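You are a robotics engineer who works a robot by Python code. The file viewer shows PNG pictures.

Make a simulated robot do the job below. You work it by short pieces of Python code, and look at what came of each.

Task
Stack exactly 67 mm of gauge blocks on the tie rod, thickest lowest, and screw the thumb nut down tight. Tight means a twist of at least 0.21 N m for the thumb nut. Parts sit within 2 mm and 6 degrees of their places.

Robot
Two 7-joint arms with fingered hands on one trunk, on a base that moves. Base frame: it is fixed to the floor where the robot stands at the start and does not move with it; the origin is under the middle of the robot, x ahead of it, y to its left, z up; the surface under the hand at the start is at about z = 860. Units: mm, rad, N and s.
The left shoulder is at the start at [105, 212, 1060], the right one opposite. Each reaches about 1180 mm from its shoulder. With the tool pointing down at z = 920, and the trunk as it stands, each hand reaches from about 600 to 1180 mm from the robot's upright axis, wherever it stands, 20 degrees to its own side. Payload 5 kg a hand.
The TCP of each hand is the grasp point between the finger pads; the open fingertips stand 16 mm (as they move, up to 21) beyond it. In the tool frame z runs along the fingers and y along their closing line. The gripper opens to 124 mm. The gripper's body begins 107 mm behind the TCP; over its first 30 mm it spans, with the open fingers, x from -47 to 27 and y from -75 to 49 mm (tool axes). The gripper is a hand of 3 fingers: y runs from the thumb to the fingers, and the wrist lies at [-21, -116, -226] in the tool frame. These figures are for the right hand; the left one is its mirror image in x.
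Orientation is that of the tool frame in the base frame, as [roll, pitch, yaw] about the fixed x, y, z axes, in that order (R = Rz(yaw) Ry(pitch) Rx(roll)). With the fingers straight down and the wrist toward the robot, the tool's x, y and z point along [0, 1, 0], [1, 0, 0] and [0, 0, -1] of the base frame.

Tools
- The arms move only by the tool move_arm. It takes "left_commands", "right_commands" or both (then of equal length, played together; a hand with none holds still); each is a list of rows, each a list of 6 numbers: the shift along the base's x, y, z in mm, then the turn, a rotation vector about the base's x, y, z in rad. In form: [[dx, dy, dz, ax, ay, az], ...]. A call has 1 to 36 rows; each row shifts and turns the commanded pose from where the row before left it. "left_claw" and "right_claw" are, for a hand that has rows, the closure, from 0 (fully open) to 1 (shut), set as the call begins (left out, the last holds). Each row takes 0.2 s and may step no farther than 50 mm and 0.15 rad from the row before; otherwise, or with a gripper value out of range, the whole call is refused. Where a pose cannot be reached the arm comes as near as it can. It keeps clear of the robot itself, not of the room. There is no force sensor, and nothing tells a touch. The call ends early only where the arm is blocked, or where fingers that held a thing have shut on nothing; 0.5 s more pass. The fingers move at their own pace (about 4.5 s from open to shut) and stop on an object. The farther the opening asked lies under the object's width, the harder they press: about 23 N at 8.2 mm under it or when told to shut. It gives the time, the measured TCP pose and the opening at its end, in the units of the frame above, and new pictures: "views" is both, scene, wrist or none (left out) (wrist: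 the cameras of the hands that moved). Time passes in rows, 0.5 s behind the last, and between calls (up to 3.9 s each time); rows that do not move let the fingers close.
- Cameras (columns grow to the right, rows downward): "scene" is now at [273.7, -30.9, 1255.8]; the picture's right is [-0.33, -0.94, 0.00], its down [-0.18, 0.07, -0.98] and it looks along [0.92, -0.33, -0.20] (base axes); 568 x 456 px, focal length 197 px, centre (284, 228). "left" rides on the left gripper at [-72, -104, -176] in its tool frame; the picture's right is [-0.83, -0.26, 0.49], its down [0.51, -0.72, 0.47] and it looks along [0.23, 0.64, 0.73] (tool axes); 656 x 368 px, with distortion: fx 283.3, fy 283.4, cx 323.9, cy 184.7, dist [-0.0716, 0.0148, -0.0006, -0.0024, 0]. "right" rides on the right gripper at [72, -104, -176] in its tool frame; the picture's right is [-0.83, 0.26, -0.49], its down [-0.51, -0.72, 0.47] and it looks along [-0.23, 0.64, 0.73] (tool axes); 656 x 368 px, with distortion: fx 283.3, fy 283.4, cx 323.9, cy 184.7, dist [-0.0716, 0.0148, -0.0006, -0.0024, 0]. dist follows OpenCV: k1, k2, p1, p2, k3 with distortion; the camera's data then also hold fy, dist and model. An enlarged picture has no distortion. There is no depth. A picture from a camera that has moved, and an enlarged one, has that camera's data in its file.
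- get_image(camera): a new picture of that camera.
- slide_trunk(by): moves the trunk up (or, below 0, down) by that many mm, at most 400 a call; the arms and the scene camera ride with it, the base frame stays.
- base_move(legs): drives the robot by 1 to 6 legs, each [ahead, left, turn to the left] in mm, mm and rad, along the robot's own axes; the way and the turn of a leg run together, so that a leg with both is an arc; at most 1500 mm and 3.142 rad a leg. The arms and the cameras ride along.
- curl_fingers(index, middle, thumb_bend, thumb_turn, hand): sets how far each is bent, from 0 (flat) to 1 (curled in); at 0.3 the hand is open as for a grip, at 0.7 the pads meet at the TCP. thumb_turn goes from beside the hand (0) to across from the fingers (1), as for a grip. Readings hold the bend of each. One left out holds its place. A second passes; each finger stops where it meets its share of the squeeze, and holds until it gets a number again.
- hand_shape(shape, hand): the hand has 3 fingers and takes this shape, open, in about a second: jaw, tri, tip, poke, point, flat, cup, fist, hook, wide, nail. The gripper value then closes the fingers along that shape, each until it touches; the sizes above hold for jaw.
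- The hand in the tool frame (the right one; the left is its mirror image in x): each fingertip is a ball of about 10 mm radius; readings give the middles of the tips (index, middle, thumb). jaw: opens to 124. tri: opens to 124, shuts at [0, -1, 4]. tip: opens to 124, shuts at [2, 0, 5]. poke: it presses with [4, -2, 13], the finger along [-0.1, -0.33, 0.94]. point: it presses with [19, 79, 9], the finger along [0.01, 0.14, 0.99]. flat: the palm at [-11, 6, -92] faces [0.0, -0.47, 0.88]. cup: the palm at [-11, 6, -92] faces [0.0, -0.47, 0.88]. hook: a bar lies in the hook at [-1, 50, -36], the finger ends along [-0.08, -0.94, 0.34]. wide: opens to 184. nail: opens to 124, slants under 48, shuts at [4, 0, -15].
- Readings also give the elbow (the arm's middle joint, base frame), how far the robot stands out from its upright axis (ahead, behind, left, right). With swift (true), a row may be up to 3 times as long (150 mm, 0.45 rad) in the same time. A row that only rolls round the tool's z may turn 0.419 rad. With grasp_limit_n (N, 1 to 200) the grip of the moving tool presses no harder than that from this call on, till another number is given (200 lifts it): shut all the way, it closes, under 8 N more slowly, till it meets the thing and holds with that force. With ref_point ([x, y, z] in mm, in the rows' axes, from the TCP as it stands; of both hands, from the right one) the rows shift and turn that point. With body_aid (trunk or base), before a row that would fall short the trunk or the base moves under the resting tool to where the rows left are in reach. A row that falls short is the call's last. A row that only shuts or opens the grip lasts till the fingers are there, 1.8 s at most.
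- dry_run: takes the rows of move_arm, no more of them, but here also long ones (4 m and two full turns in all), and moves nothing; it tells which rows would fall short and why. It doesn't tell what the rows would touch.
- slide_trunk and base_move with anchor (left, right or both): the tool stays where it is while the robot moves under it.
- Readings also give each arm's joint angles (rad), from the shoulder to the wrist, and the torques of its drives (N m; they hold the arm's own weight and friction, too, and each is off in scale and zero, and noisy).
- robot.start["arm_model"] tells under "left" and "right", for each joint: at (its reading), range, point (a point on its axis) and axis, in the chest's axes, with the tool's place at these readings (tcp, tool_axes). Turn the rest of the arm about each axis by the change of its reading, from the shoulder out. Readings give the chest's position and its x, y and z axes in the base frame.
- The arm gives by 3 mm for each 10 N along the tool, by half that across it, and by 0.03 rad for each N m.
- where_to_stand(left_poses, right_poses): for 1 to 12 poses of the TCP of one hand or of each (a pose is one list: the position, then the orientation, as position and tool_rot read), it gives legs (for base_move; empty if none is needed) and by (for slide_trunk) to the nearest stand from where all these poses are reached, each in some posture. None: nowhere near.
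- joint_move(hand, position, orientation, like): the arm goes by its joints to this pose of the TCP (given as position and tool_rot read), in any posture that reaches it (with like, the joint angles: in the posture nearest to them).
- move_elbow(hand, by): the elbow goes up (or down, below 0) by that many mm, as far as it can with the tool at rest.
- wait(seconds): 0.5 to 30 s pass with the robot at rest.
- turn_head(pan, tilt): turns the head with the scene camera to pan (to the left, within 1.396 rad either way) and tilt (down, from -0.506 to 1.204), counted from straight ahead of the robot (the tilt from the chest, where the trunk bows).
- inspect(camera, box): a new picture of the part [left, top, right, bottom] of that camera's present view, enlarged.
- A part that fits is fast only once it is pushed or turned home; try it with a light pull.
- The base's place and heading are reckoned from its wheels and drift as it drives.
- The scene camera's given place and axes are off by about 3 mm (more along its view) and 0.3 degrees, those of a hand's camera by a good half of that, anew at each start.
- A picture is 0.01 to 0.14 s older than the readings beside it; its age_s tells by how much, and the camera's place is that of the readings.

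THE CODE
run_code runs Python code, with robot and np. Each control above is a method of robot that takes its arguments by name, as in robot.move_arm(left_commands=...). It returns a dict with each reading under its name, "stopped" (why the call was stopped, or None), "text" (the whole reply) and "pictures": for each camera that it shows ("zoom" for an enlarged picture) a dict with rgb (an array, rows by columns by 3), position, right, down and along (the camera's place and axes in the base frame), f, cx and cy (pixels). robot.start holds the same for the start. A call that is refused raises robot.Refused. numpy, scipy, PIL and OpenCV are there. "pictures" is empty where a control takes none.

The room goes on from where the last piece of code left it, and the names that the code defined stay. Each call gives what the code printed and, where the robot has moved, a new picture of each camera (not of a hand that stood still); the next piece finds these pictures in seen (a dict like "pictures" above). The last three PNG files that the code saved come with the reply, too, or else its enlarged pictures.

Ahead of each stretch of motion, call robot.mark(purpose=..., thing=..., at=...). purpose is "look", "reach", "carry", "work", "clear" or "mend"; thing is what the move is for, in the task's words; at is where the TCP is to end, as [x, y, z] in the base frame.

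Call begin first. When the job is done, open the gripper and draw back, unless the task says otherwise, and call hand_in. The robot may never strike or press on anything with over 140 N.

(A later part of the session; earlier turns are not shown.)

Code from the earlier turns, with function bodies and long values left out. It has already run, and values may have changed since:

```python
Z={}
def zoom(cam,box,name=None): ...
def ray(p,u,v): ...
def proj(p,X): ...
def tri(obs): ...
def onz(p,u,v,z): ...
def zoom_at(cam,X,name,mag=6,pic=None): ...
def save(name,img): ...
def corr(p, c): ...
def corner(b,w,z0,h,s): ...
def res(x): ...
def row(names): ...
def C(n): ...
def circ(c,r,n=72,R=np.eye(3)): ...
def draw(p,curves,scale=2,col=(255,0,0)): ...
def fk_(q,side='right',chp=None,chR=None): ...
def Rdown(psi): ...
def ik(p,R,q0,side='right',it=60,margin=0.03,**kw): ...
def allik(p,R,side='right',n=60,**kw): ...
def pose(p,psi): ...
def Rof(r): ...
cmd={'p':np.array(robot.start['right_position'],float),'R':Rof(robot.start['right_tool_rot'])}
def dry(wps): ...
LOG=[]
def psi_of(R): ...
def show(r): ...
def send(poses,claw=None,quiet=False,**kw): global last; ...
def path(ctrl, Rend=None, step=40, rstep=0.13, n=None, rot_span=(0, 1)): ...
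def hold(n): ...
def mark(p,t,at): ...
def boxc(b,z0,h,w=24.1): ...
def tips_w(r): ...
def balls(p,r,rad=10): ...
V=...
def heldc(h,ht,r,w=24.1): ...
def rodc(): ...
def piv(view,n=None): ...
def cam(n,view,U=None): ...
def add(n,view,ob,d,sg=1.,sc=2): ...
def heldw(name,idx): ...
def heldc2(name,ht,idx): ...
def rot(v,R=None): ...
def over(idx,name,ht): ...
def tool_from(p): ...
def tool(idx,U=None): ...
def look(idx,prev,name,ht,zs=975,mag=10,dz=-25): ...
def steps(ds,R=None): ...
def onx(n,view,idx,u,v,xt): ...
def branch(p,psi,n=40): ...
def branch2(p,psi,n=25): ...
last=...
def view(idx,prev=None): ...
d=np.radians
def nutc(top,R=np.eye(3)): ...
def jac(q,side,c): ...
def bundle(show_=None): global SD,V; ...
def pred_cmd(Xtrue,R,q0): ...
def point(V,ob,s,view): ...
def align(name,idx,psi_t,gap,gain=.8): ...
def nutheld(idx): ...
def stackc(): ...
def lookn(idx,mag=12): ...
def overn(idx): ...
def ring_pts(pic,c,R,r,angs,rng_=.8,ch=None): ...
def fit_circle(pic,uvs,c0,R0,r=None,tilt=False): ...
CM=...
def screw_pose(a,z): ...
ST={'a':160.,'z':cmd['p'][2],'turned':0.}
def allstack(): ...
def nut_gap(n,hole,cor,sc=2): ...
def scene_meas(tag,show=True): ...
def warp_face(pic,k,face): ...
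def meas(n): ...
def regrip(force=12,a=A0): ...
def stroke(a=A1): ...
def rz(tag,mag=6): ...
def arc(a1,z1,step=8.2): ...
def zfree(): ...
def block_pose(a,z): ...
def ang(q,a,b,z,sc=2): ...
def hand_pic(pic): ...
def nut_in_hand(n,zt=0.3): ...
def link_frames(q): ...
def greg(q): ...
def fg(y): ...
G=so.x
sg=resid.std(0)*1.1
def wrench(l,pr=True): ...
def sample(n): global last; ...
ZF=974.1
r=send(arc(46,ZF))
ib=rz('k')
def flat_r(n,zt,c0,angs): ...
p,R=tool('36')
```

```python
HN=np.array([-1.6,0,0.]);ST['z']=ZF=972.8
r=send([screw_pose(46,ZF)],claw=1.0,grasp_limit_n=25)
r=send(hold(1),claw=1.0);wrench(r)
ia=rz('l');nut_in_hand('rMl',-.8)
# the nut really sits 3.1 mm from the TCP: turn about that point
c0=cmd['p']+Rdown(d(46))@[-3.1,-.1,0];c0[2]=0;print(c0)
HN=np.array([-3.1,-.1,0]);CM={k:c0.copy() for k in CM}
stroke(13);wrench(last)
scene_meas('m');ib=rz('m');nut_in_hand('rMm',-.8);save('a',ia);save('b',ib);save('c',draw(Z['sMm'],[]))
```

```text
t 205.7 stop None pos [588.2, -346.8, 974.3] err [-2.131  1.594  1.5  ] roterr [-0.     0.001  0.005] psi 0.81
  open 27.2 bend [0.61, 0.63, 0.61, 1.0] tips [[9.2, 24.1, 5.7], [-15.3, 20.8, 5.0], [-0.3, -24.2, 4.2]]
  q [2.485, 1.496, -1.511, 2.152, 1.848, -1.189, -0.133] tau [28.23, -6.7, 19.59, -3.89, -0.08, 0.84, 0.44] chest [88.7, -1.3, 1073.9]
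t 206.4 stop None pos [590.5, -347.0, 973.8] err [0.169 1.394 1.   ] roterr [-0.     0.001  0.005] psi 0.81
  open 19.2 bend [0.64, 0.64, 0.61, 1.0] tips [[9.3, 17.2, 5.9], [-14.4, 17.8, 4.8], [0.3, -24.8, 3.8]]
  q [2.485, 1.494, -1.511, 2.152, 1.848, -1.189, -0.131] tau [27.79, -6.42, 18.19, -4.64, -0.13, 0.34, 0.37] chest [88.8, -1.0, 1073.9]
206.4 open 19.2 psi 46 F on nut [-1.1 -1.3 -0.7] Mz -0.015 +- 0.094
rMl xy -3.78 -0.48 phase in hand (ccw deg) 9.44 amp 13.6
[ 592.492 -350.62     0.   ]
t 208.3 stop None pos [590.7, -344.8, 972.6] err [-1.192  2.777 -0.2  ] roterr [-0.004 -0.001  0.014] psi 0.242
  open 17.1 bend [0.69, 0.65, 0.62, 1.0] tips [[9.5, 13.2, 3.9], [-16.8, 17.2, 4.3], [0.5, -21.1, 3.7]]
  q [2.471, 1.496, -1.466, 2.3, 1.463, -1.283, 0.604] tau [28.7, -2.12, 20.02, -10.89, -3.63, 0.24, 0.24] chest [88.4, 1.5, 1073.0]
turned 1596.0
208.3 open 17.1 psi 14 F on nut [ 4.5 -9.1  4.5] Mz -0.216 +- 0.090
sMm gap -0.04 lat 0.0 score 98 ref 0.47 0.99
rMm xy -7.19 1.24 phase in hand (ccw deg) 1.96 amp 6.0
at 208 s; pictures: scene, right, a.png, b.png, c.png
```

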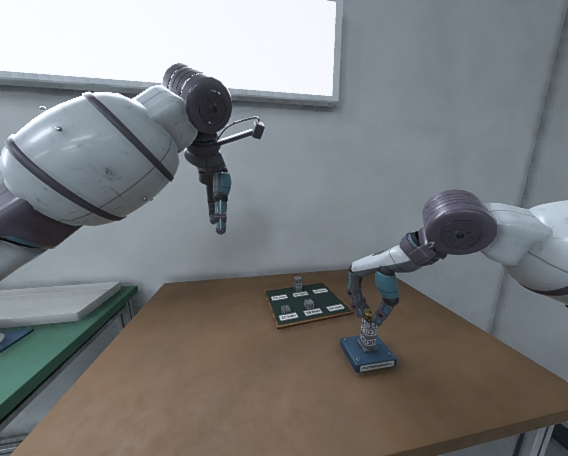

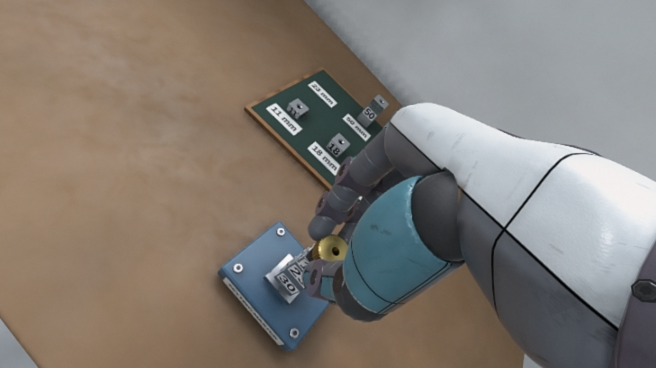

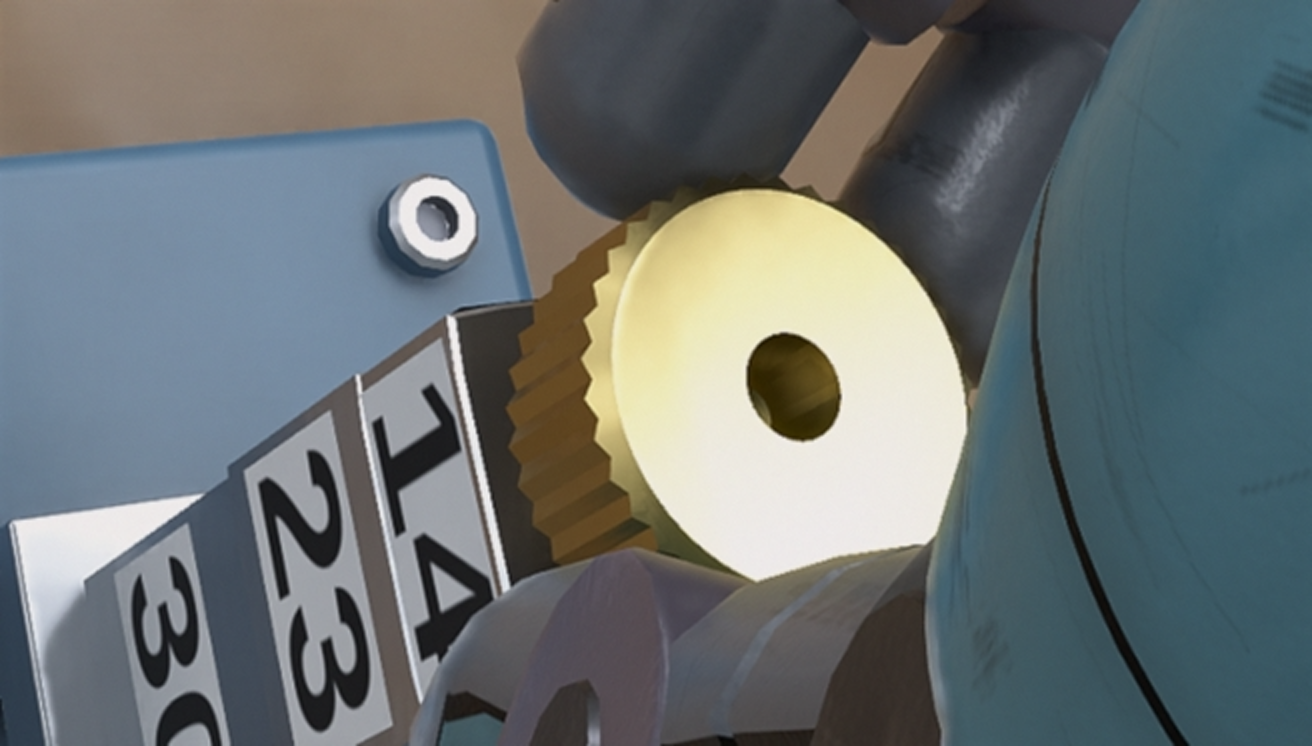

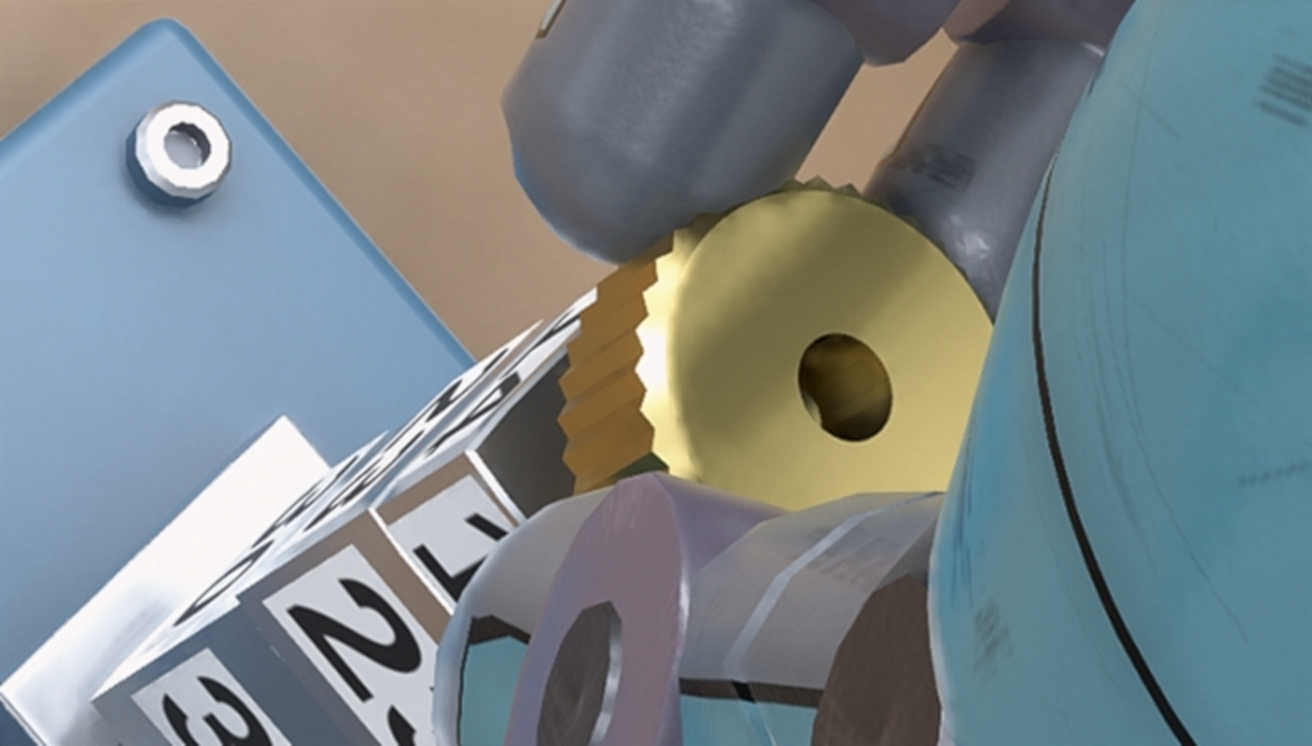

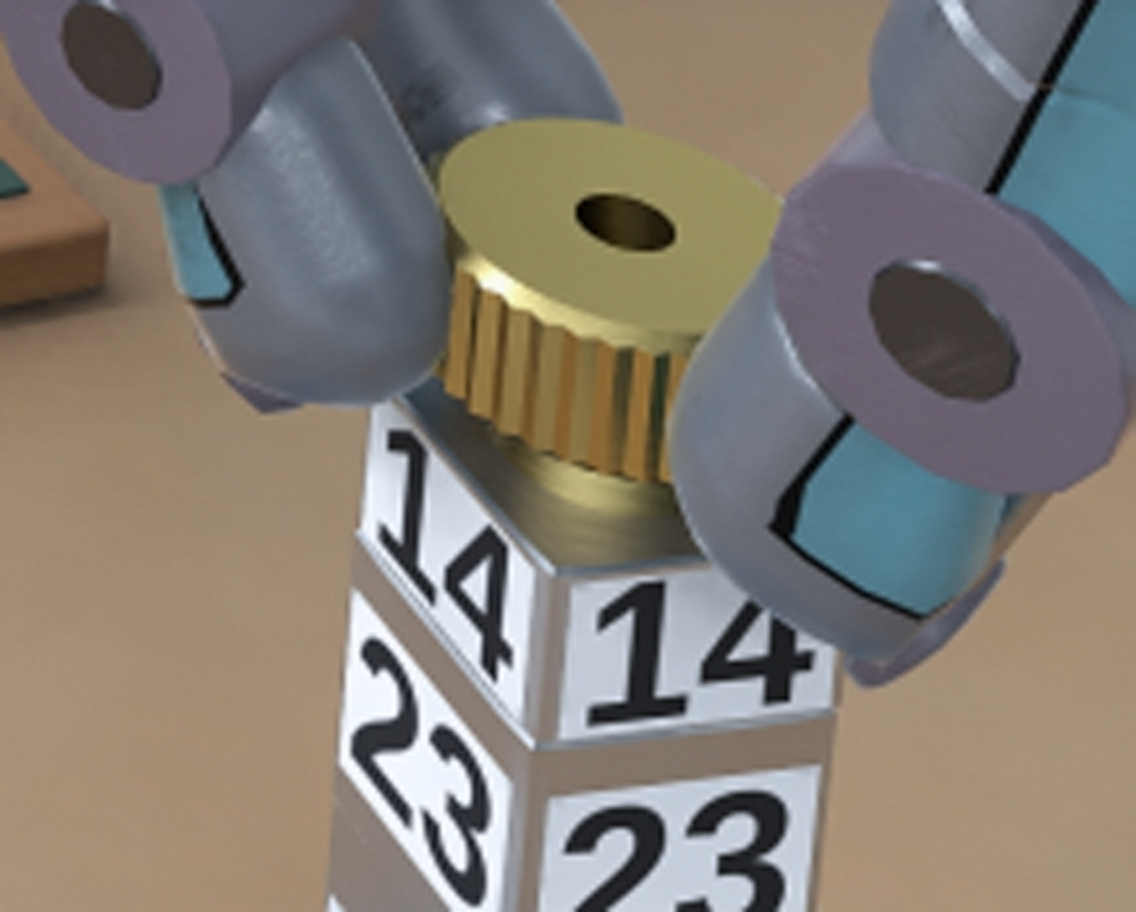

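```python
a=robot.get_image(camera='right')['pictures']['right']
from PIL import Image
save('cur_right',a['rgb'])
im=rz('cur',3)
save('cur_rz',im)
pic=zoom_at('scene',[591,-350,950],'sCur',mag=7)
save('cur_s',Z['sCur']['rgb'])
for l in LOG[-16:]:
    wrench(l); print('    ',l['right_bend'],l['right_position'],l['right_tool_rot'],l['right_joint torques'][4:])
```

```text
187.1 open 35.4 psi -6 F on nut [-0.6  0.1  1.5] Mz -0.065 +- 0.088
     [0.58, 0.58, 0.59, 1.0] [591.9, -347.3, 959.4] [-3.14, 0.0, 1.461] [-1.5, 0.52, 0.46]
190.1 open 35.4 psi 85 F on nut [0.2 0.1 0. ] Mz -0.023 +- 0.088
     [0.58, 0.58, 0.59, 1.0] [587.3, -349.6, 976.1] [3.139, -0.001, 3.059] [0.75, 0.38, 0.43]
191.8 open 18.7 psi 85 F on nut [1.6 1.1 1. ] Mz 0.074 +- 0.088
     [0.66, 0.64, 0.63, 1.0] [585.4, -350.1, 976.2] [3.141, -0.004, 3.057] [0.85, 0.8, 0.3]
193.8 open 17.9 psi 35 F on nut [ 3.5 -0.5  1.7] Mz -0.129 +- 0.094
     [0.68, 0.64, 0.64, 1.0] [587.9, -344.8, 976.0] [-3.14, 0.003, 2.188] [-1.04, 1.44, 0.45]
195.4 open 17.7 psi 0 F on nut [ 2.5 -3.4  2.1] Mz -0.224 +- 0.088
     [0.68, 0.64, 0.64, 1.0] [591.9, -343.5, 975.3] [-3.14, 0.004, 1.578] [-2.57, 0.32, 0.47]
196.1 open 17.2 psi -15 F on nut [ 2.  -5.3  1.5] Mz 0.027 +- 0.088
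     [0.67, 0.64, 0.64, 1.0] [593.5, -343.5, 975.8] [3.139, 0.006, 1.313] [-2.94, -0.24, 0.25]
196.7 open 17.0 psi -19 F on nut [ 2.6 -5.   1.6] Mz 0.060 +- 0.088
     [0.67, 0.64, 0.64, 1.0] [593.0, -344.1, 976.3] [3.137, -0.001, 1.245] [-2.97, -0.15, 0.28]
198.5 open 17.0 psi -63 F on nut [-9.  -5.4 -0.1] Mz -0.291 +- 0.093
     [0.69, 0.63, 0.64, 1.0] [597.9, -344.2, 975.7] [-3.141, 0.004, 0.466] [-0.26, -2.55, 0.2]
199.0 open 15.5 psi -63 F on nut [-11.8  -4.5  -0.6] Mz -0.163 +- 0.093
     [0.7, 0.64, 0.65, 1.0] [599.7, -346.2, 975.9] [3.139, 0.003, 0.465] [0.41, -2.73, -0.05]
199.5 open 15.5 psi -63 F on nut [-13.   -3.6   0.7] Mz -0.237 +- 0.093
     [0.7, 0.64, 0.65, 1.0] [599.8, -346.1, 975.9] [3.139, 0.003, 0.465] [0.57, -2.86, -0.04]
200.0 open 15.6 psi -63 F on nut [-12.7  -4.5   0. ] Mz -0.097 +- 0.093
     [0.7, 0.64, 0.65, 1.0] [599.9, -346.0, 975.9] [3.139, 0.005, 0.463] [0.56, -2.84, -0.14]
201.6 open 36.3 psi -64 F on nut [ 0.1  0.2 -0.3] Mz 0.037 +- 0.093
     [0.59, 0.59, 0.58, 1.0] [595.6, -347.2, 975.5] [3.141, 0.002, 0.462] [-1.58, -0.36, 0.35]
205.1 open 36.2 psi 47 F on nut [-0.2 -0.1  0.4] Mz -0.122 +- 0.094
     [0.59, 0.59, 0.59, 1.0] [589.7, -347.9, 975.6] [-3.138, 0.004, 2.383] [-0.02, 0.77, 0.5]
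205.7 open 27.2 psi 46 F on nut [-0.3 -0.   1.2] Mz -0.074 +- 0.094
     [0.61, 0.63, 0.61, 1.0] [588.2, -346.8, 974.3] [-3.137, 0.001, 2.381] [-0.08, 0.84, 0.44]
206.4 open 19.2 psi 46 F on nut [-1.1 -1.3 -0.7] Mz -0.015 +- 0.094
     [0.64, 0.64, 0.61, 1.0] [590.5, -347.0, 973.8] [-3.137, 0.001, 2.381] [-0.13, 0.34, 0.37]
208.3 open 17.1 psi 14 F on nut [ 4.5 -9.1  4.5] Mz -0.216 +- 0.090
     [0.69, 0.65, 0.62, 1.0] [590.7, -344.8, 972.6] [-3.139, 0.007, 1.813] [-3.63, 0.24, 0.24]
at 208 s; pictures: rMcur.png, cur_rz.png, cur_s.png
```

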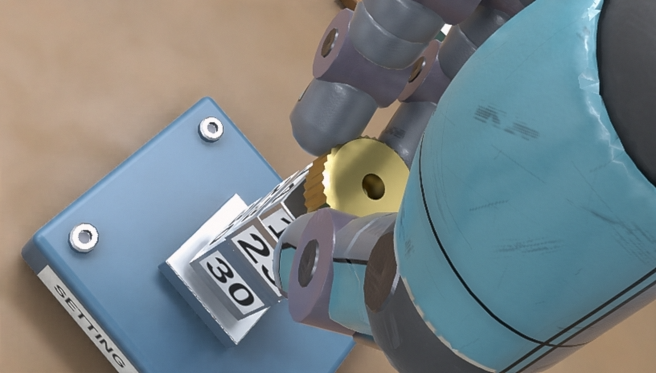

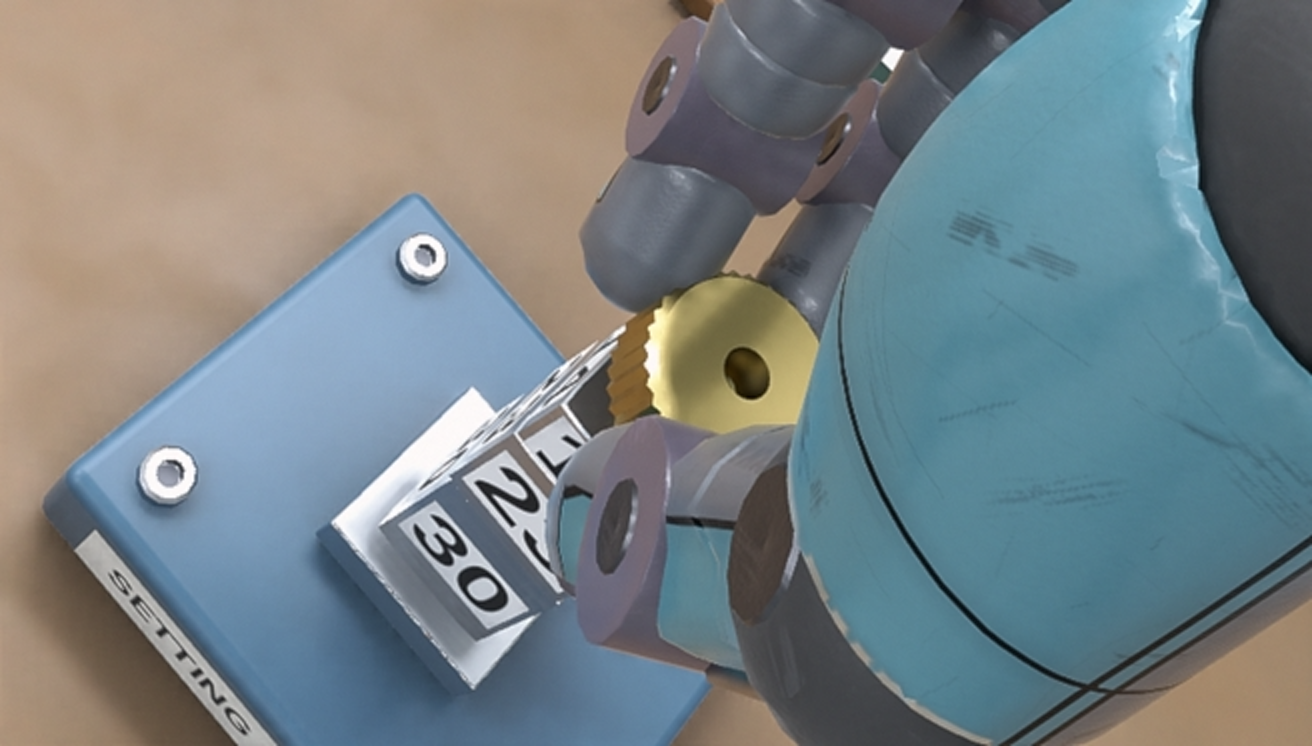

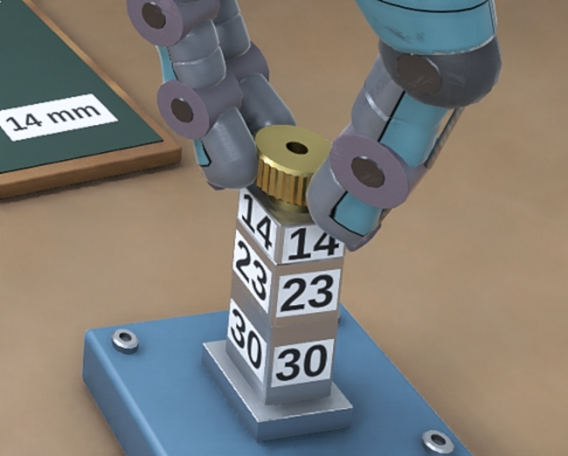

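```python
print(zfree())
mark('reach','thumb nut',screw_pose(46,ZF)[0])
r=send(hold(1),claw=0.72,quiet=True)
wrench(r)
rz('f0');ph0=nut_in_hand('rMf0',-0.8);print(r['right_tool_rot'],r['right_position'])
r=send(arc(46,ZF),quiet=True)
r=send(hold(7),claw=1.0,grasp_limit_n=200)
wrench(r)
im=rz('f1');ph1=nut_in_hand('rMf1',-0.8)
scene_meas('f1')
save('v1',im);save('v2',Z['sMf1']['rgb'])
```

```text
972.8
209.6 open 36.8 psi 13 F on nut [-1.1  0.2  1.4] Mz -0.064 +- 0.090
rMf0 xy -3.3 0.2 phase in hand (ccw deg) 3.38 amp 11.5
[-3.139, 0.008, 1.803] [592.1, -347.5, 973.0]
t 213.7 stop None pos [590.5, -348.3, 973.3] err [0.169 0.094 0.5  ] roterr [-0.003 -0.005  0.001] psi 0.806
  open 16.0 bend [0.65, 0.66, 0.64, 1.0] tips [[9.1, 17.4, 5.5], [-14.7, 17.1, 4.2], [-0.1, -21.5, 4.3]]
  q [2.405, 1.497, -1.429, 2.155, 1.838, -1.192, -0.126] tau [29.61, -5.12, 20.21, -5.75, -0.32, 1.32, 0.3] chest [88.8, -0.6, 1073.5]
213.7 open 16.0 psi 46 F on nut [ 2.3 -0.2  2.6] Mz 0.096 +- 0.094
rMf1 xy -3.82 1.39 phase in hand (ccw deg) 0.61 amp 7.2
sMf1 gap -0.02 lat -0.15 score 98 ref 0.53 0.99
at 214 s; pictures: scene, right, rMf1.png, v1.png, v2.png
```

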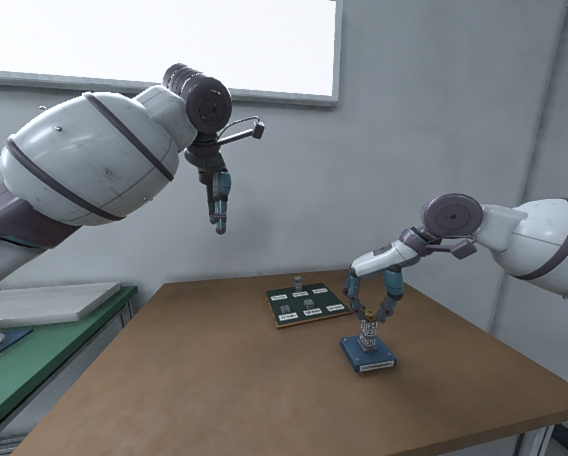

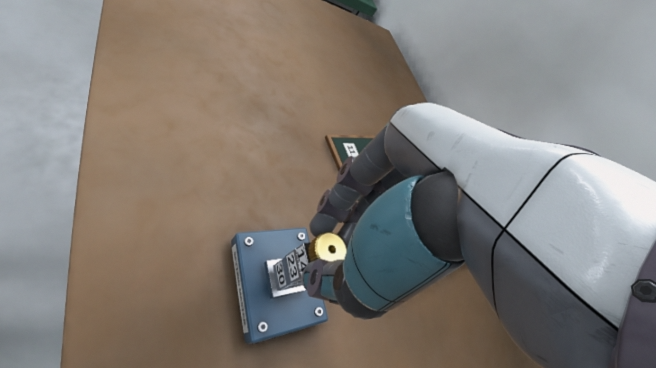

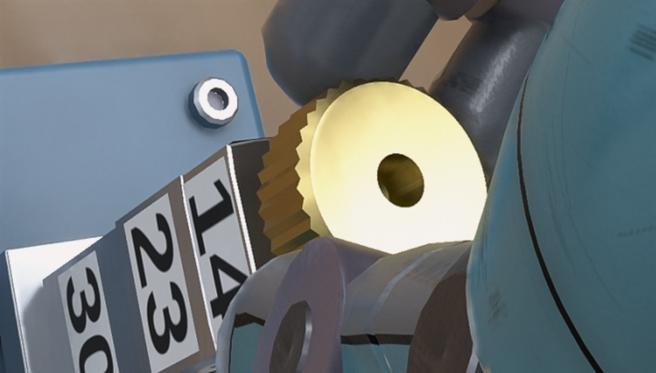

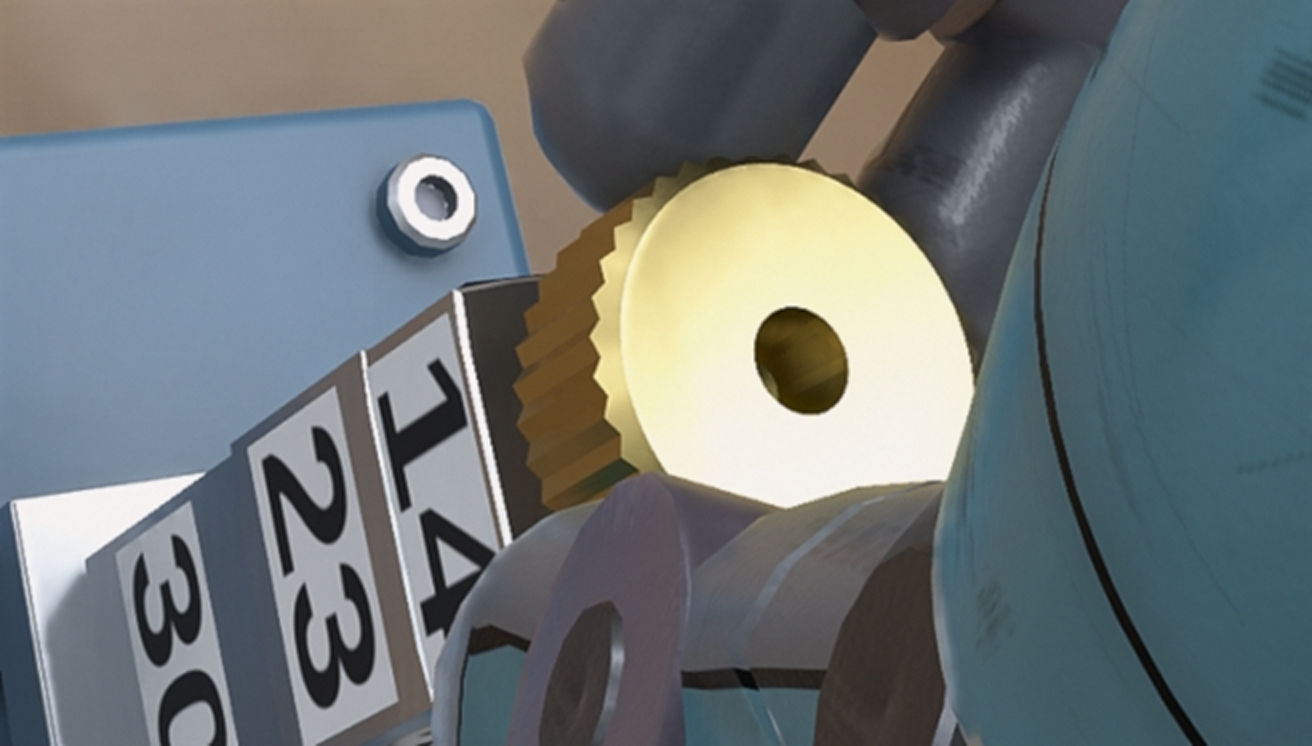

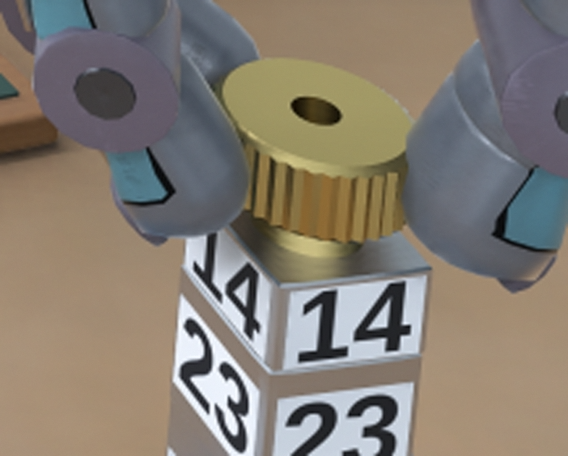

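```python
def wph(tag):
    im=rz(tag);zt=last['right_position'][2]-973.9
    ph=nut_in_hand('rM'+tag,zt);ps=np.degrees(psi_of(Rof(last['right_tool_rot'])))
    print('  psi %.1f world phase %.2f'%(ps,(ph+ps)%10));return im
wph('f1b')
HN=np.array([-1.9,-0.1,0.])
stroke(31)
wrench(last)
im=wph('f2');scene_meas('f2')
save('v1',im);save('v2',Z['sMf2']['rgb'])
```

```text
rMf1b xy -3.91 1.51 phase in hand (ccw deg) 0.61 amp 6.3
  psi 46.2 world phase 6.80
t 214.5 stop None pos [589.7, -346.2, 973.3] err [-1.899  2.74   0.5  ] roterr [0.    0.004 0.013] psi 0.556
  open 15.5 bend [0.66, 0.65, 0.63, 1.0] tips [[8.1, 16.5, 4.7], [-14.4, 17.7, 5.3], [-2.6, -20.1, 3.1]]
  q [2.402, 1.51, -1.41, 2.222, 1.67, -1.201, 0.194] tau [30.2, -2.81, 21.57, -9.92, -2.61, 1.24, 0.28] chest [88.5, -0.0, 1073.5]
turned 1611.0
214.5 open 15.5 psi 32 F on nut [ 5.4 -6.1  5.8] Mz -0.199 +- 0.093
rMf2 xy -4.97 1.43 phase in hand (ccw deg) 3.3 amp 5.8
  psi 31.9 world phase 5.17
sMf2 gap -0.08 lat 0.0 score 94 ref 0.53 0.99
at 214 s; pictures: scene, right, rMf2.png, v1.png, v2.png
```

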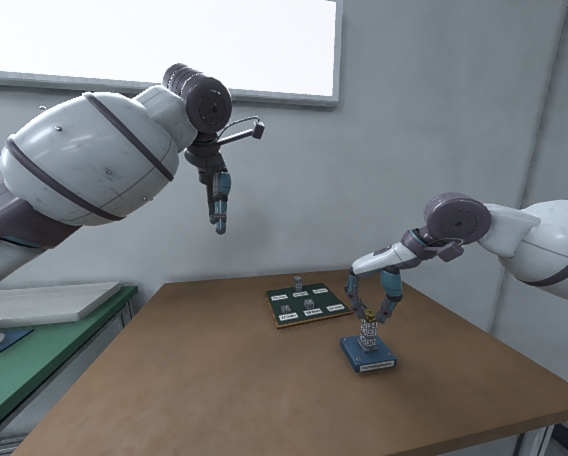

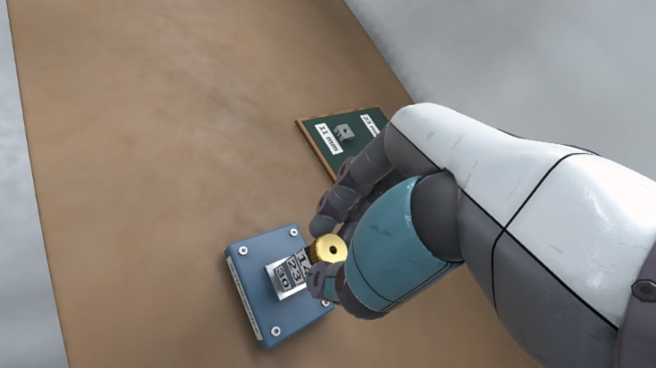

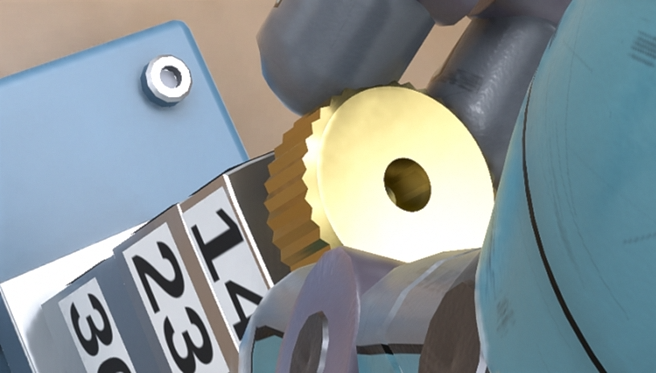

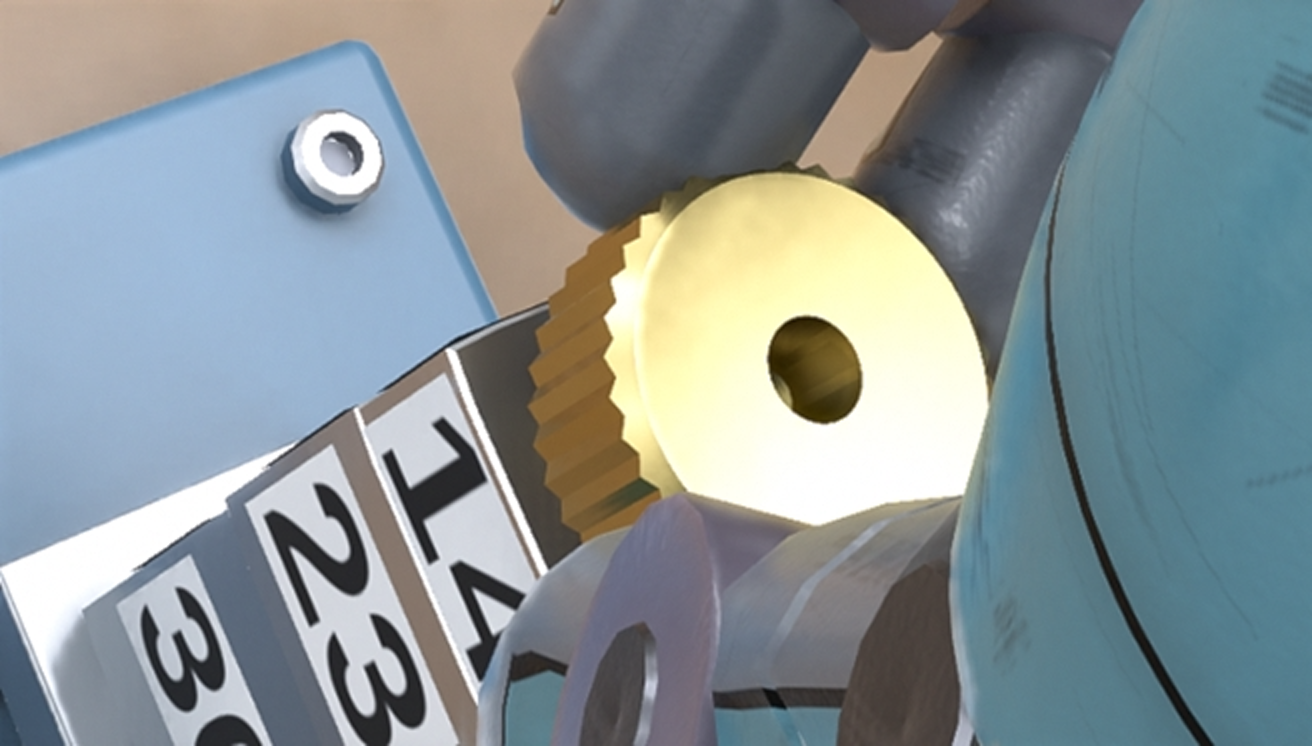

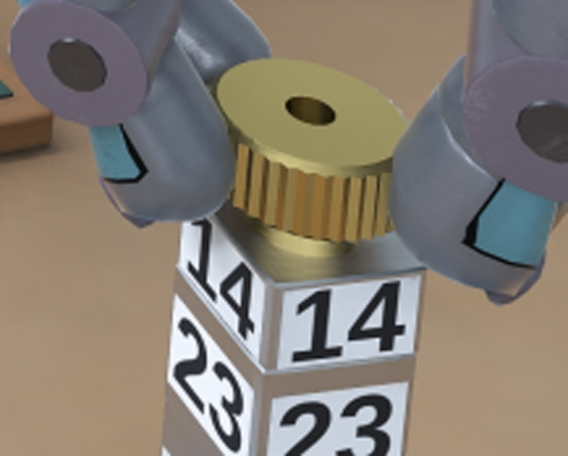

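```python
stroke(26)
wrench(last)
im=wph('f3');scene_meas('f3')
save('v1',im);save('v2',Z['sMf3']['rgb'])
```

```text
t 215.0 stop None pos [590.1, -345.7, 973.3] err [-1.649  3.168  0.5  ] roterr [ 0.003 -0.002  0.013] psi 0.468
  open 14.5 bend [0.67, 0.65, 0.64, 1.0] tips [[9.9, 15.3, 5.4], [-14.4, 17.7, 5.3], [-3.4, -21.7, 3.8]]
  q [2.398, 1.511, -1.403, 2.244, 1.609, -1.213, 0.309] tau [28.13, -2.0, 20.28, -10.54, -3.26, 0.95, 0.15] chest [87.9, 1.8, 1073.9]
turned 1616.0
215.0 open 14.5 psi 27 F on nut [ 6.9 -7.4  3.1] Mz -0.137 +- 0.093
rMf3 xy -5.49 1.45 phase in hand (ccw deg) 8.52 amp 5.5
  psi 26.8 world phase 5.34
sMf3 gap -0.02 lat 0.0 score 94 ref 0.53 0.99
at 215 s; pictures: scene, right, rMf3.png, v1.png, v2.png
```

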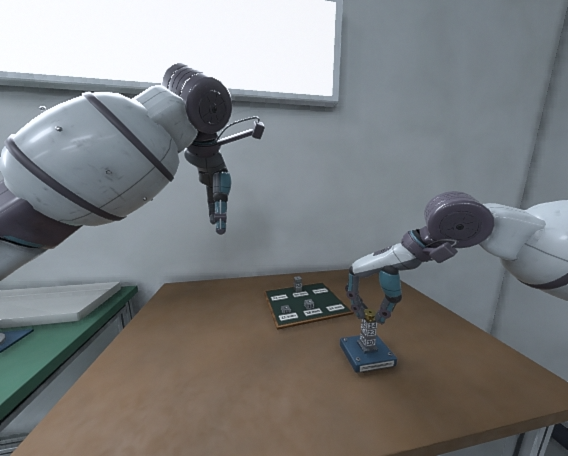

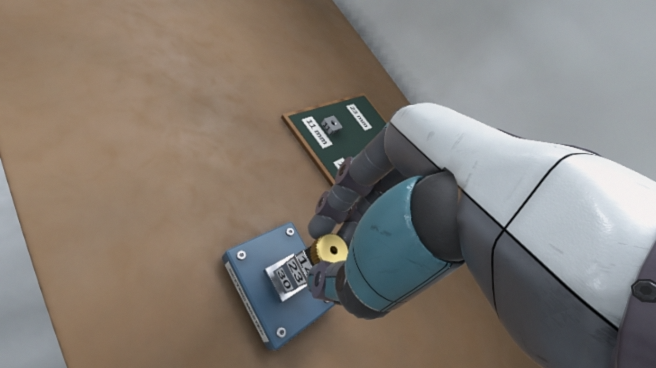

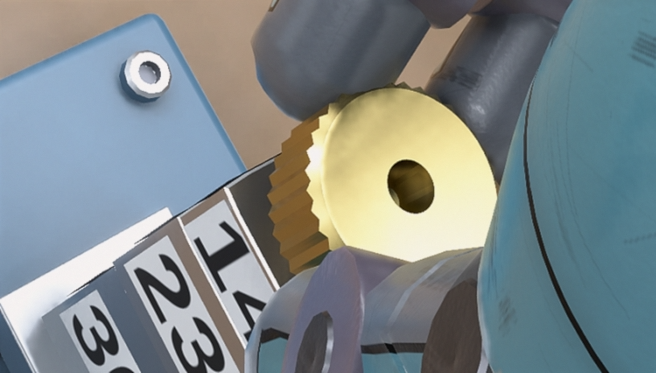

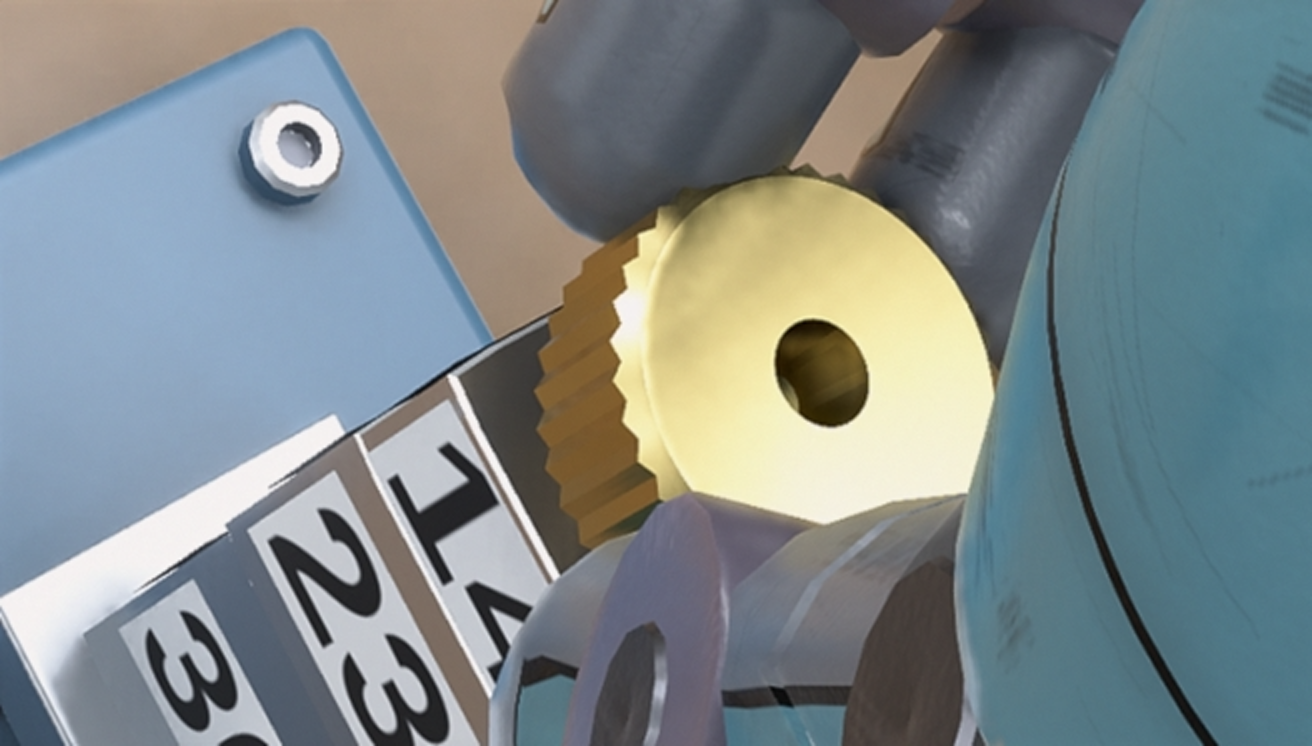

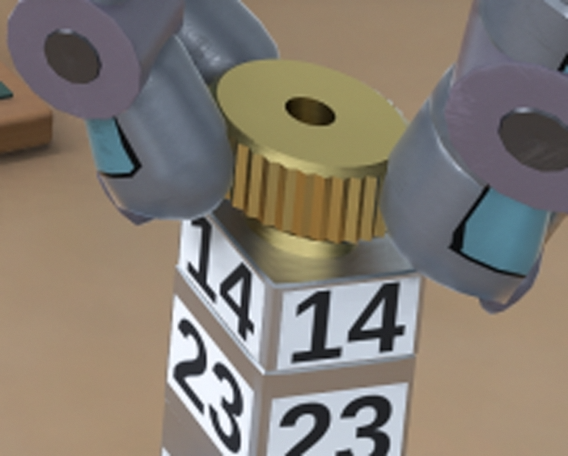

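```python
def wt(l):
    w=wrench(l,False);R=Rof(l['right_tool_rot']);return R.T@w[:3],w[3:]
for l in LOG:
    if l.get('clock',0)>95 and 'right_joint torques' in l and l['right_opening']<24:
        f,m=wt(l);print(l['clock'],'psi %4.0f'%np.degrees(psi_of(Rof(l['right_tool_rot']))),'open',l['right_opening'],'Ftool',f.round(1),'M',m.round(2),'tips',l['right_fingertips'])
print(G[21:28],sg)
print([k for k in Z][:40])
pic=zoom_at('scene',[600,-330,900],'sW',mag=4)
```

```text
102.1 psi   85 open 17.6 Ftool [-0.9 -0.  -1.4] M [0.08 0.01 0.05] tips [[9.0, 15.6, 4.7], [-15.7, 19.4, 5.9], [0.0, -21.2, 2.7]]
106.6 psi  -63 open 18.3 Ftool [-1.1 -1.6 -0.1] M [-0.06  0.01  0.02] tips [[9.1, 15.5, 4.5], [-15.0, 19.3, 3.7], [1.4, -21.0, 3.5]]
113.8 psi   85 open 20.2 Ftool [-0.1 -0.3 -1.1] M [ 0.06  0.01 -0.02] tips [[7.4, 16.3, 5.1], [-15.5, 18.2, 4.4], [0.6, -22.0, 3.0]]
118.3 psi  -63 open 19.0 Ftool [-0.8 -0.6  0.4] M [ 0.    0.01 -0.01] tips [[9.1, 16.2, 4.6], [-15.5, 18.2, 4.4], [0.6, -22.0, 3.0]]
125.8 psi   86 open 20.8 Ftool [-0.1 -1.8 -1. ] M [ 0.01  0.01 -0.15] tips [[8.5, 14.8, 4.9], [-15.3, 17.8, 4.7], [0.3, -22.7, 3.2]]
130.3 psi  -63 open 19.8 Ftool [-2.7 -2.8 -3.3] M [-0.01  0.01 -0.16] tips [[9.0, 16.6, 5.6], [-15.7, 17.5, 4.3], [-0.2, -21.9, 3.6]]
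138.1 psi   85 open 20.8 Ftool [ 0.2 -2.6 -0.3] M [ 0.09  0.01 -0.03] tips [[8.6, 14.6, 3.9], [-16.0, 16.3, 5.0], [-0.3, -23.6, 3.1]]
142.5 psi  -63 open 19.4 Ftool [-2.6 -3.7 -1.4] M [-0.02 -0.02 -0.13] tips [[8.2, 14.6, 3.2], [-16.0, 16.3, 5.0], [-0.3, -23.6, 3.1]]
150.3 psi   86 open 21.0 Ftool [0.2 1.4 0.5] M [ 0.01  0.   -0.05] tips [[8.9, 15.6, 4.2], [-14.9, 18.8, 5.2], [-0.8, -21.8, 2.5]]
154.9 psi  -63 open 18.7 Ftool [-3.2 -2.6  1.1] M [-0.04 -0.02  0.02] tips [[9.4, 15.8, 5.8], [-14.9, 18.8, 5.2], [-1.1, -21.9, 2.3]]
162.4 psi   85 open 17.4 Ftool [-0.6 -0.9  0.3] M [ 0.03 -0.02 -0.03] tips [[8.5, 15.7, 4.7], [-16.0, 16.6, 4.5], [0.7, -22.1, 4.3]]
167.0 psi  -62 open 17.6 Ftool [-1.  -1.2 -0.5] M [-0.02  0.03 -0.  ] tips [[8.5, 15.7, 4.7], [-16.0, 16.6, 4.5], [0.5, -21.4, 3.0]]
174.9 psi   85 open 17.9 Ftool [-1.2 -2.  -1.7] M [0.05 0.01 0.04] tips [[9.3, 15.2, 5.4], [-15.9, 16.9, 5.2], [0.8, -21.8, 3.3]]
179.3 psi  -63 open 15.1 Ftool [-2.1 -3.6 -3.2] M [-0.01  0.01 -0.06] tips [[9.7, 14.4, 5.0], [-15.2, 16.7, 6.5], [0.2, -22.1, 3.4]]
183.4 psi  -48 open 18.2 Ftool [-0.2 -1.8  2.3] M [-0.03 -0.02  0.01] tips [[9.7, 18.9, 6.4], [-14.8, 19.8, 4.8], [0.5, -23.1, 4.6]]
185.1 psi  -10 open 18.8 Ftool [-0.4 -0.2 -5. ] M [-0.08  0.06  0.07] tips [[7.1, 19.0, 5.2], [-15.5, 18.0, 4.7], [0.8, -21.1, 3.3]]
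185.7 psi   -7 open 18.9 Ftool [-0.4 -0.3 -3. ] M [ 0.01  0.02 -0.17] tips [[8.9, 19.3, 6.1], [-15.5, 18.0, 4.7], [-0.2, -20.4, 3.3]]
191.8 psi   85 open 18.7 Ftool [-1.5  1.3 -1. ] M [-0.04  0.01  0.07] tips [[8.3, 15.7, 5.0], [-15.7, 19.8, 4.5], [0.2, -20.5, 2.4]]
193.8 psi   35 open 17.9 Ftool [-2.4  2.6 -1.7] M [ 0.04  0.02 -0.13] tips [[10.3, 16.3, 4.3], [-15.7, 19.8, 4.5], [0.0, -19.7, 3.3]]
195.4 psi    0 open 17.7 Ftool [-3.4  2.5 -2. ] M [ 0.01  0.02 -0.22] tips [[10.1, 13.3, 3.2], [-15.7, 18.5, 5.1], [0.0, -19.7, 3.3]]
196.1 psi  -15 open 17.2 Ftool [-4.6  3.3 -1.4] M [ 0.06 -0.02  0.03] tips [[8.9, 14.8, 4.0], [-15.7, 18.5, 5.1], [-0.3, -21.2, 3.1]]
196.7 psi  -19 open 17.0 Ftool [-3.9  4.1 -1.6] M [0.09 0.   0.06] tips [[8.9, 14.8, 4.0], [-15.7, 18.5, 5.1], [-0.3, -21.2, 3.1]]
198.5 psi  -63 open 17.0 Ftool [-10.5   0.8   0.2] M [ 0.12 -0.04 -0.29] tips [[8.1, 11.7, 4.4], [-14.5, 20.0, 5.2], [0.8, -19.2, 3.0]]
199.0 psi  -63 open 15.5 Ftool [-12.6  -1.2   0.7] M [ 0.04 -0.03 -0.16] tips [[8.1, 11.7, 4.4], [-14.5, 20.0, 5.2], [4.8, -17.8, 2.7]]
199.5 psi  -63 open 15.5 Ftool [-13.3  -2.6  -0.6] M [-0.01 -0.03 -0.24] tips [[8.1, 11.7, 4.4], [-14.5, 20.0, 5.2], [4.8, -17.8, 2.7]]
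200.0 psi  -63 open 15.6 Ftool [-13.4  -1.6   0. ] M [ 0.04 -0.03 -0.1 ] tips [[8.1, 11.7, 4.4], [-14.5, 20.0, 5.2], [3.2, -17.1, 2.9]]
206.4 psi   46 open 19.2 Ftool [-0.1 -1.7  0.8] M [ 0.    0.02 -0.02] tips [[9.3, 17.2, 5.9], [-14.4, 17.8, 4.8], [0.3, -24.8, 3.8]]
208.3 psi   14 open 17.1 Ftool [-10.    2.2  -4.4] M [ 0.12  0.01 -0.22] tips [[9.5, 13.2, 3.9], [-16.8, 17.2, 4.3], [0.5, -21.1, 3.7]]
213.7 psi   46 open 16.0 Ftool [-1.8  1.4 -2.6] M [0.   0.05 0.1 ] tips [[9.1, 17.4, 5.5], [-14.7, 17.1, 4.2], [-0.1, -21.5, 4.3]]
214.5 psi   32 open 15.5 Ftool [-8.   1.3 -5.8] M [ 0.02  0.06 -0.2 ] tips [[8.1, 16.5, 4.7], [-14.4, 17.7, 5.3], [-2.6, -20.1, 3.1]]
215.0 psi   27 open 14.5 Ftool [-9.7  2.8 -3. ] M [ 0.04  0.05 -0.14] tips [[9.9, 15.3, 5.4], [-14.4, 17.7, 5.3], [-3.4, -21.7, 3.8]]
[1.175 0.851 1.02  0.938 1.054 0.891 1.001] [0.712 0.515 0.415 0.479 0.109 0.073 0.064]
['s_tray', 'l_tray', 'r_tray', 's_fix', 'r_fix', 'l_nut', 's30', 'l30', 'r30', 's23', 'l23', 'r23', 's14', 'l14', 'r14', 'snut', 'lnut', 'rnut', 'stip', 'rtip', 'a1', 'a2', 'a3', 'a4', 'a5', 'a6', 'r30b', 'rfixb', 's30b', 'r30c', 's30c', 'l30c', 'r30d', 'rfixd', 's30d', 'rL4', 'sL4', 'rL5', 'sL5', 'rL6']
at 215 s; pictures: 497_zoom.png
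```

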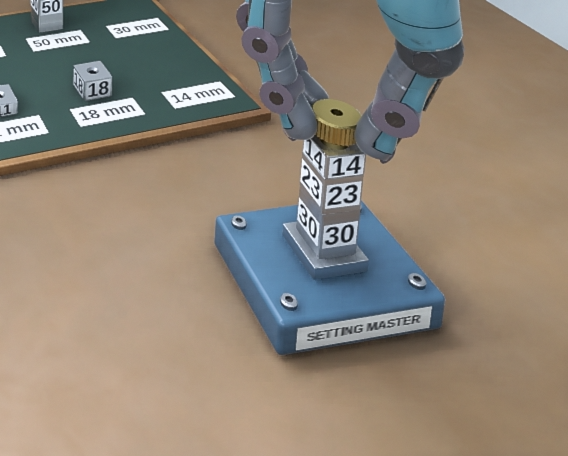

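```python
def bite(a1,hn1,n):
    global HN
    a0=ST['a'];h0=HN.copy();out=[]
    for i in range(1,n+1):
        s=i/n;sh=min(1,s*1.5)
        HN=h0+(np.array(hn1,float)-h0)*sh;out.append(screw_pose(a0+(a1-a0)*s,ST['z']))
    ST['turned']+=a0-a1;ST['a']=a1
    mark('work','thumb nut',out[-1][0]);return send(out)
r=bite(15,[0.3,6,0],3)
wrench(last);print(wt(last))
im=wph('f4');scene_meas('f4')
save('v1',im);save('v2',Z['sMf4']['rgb'])
```

```text
t 216.0 stop None pos [587.3, -346.6, 973.6] err [0.526 5.862 0.8  ] roterr [ 0.009 -0.004  0.017] psi 0.28
  open 14.6 bend [0.65, 0.63, 0.65, 1.0] tips [[9.7, 15.4, 4.9], [-15.7, 19.7, 6.0], [3.2, -16.9, 2.7]]
  q [2.395, 1.515, -1.386, 2.299, 1.492, -1.264, 0.55] tau [26.08, 5.05, 19.56, -12.05, -4.15, -1.57, -0.14] chest [88.9, 0.3, 1072.5]
216.0 open 14.6 psi 16 F on nut [ -0.5 -17.5   4.4] Mz -0.224 +- 0.092
(array([-16.607,  -5.331,  -4.477]), array([ 0.173, -0.02 , -0.224]))
rMf4 xy -6.17 3.1 phase in hand (ccw deg) 2.8 amp 13.9
  psi 16.1 world phase 8.86
sMf4 gap 0.12 lat -0.3 score 92 ref 0.39 0.99
at 216 s; pictures: scene, right, rMf4.png, v1.png, v2.png
```

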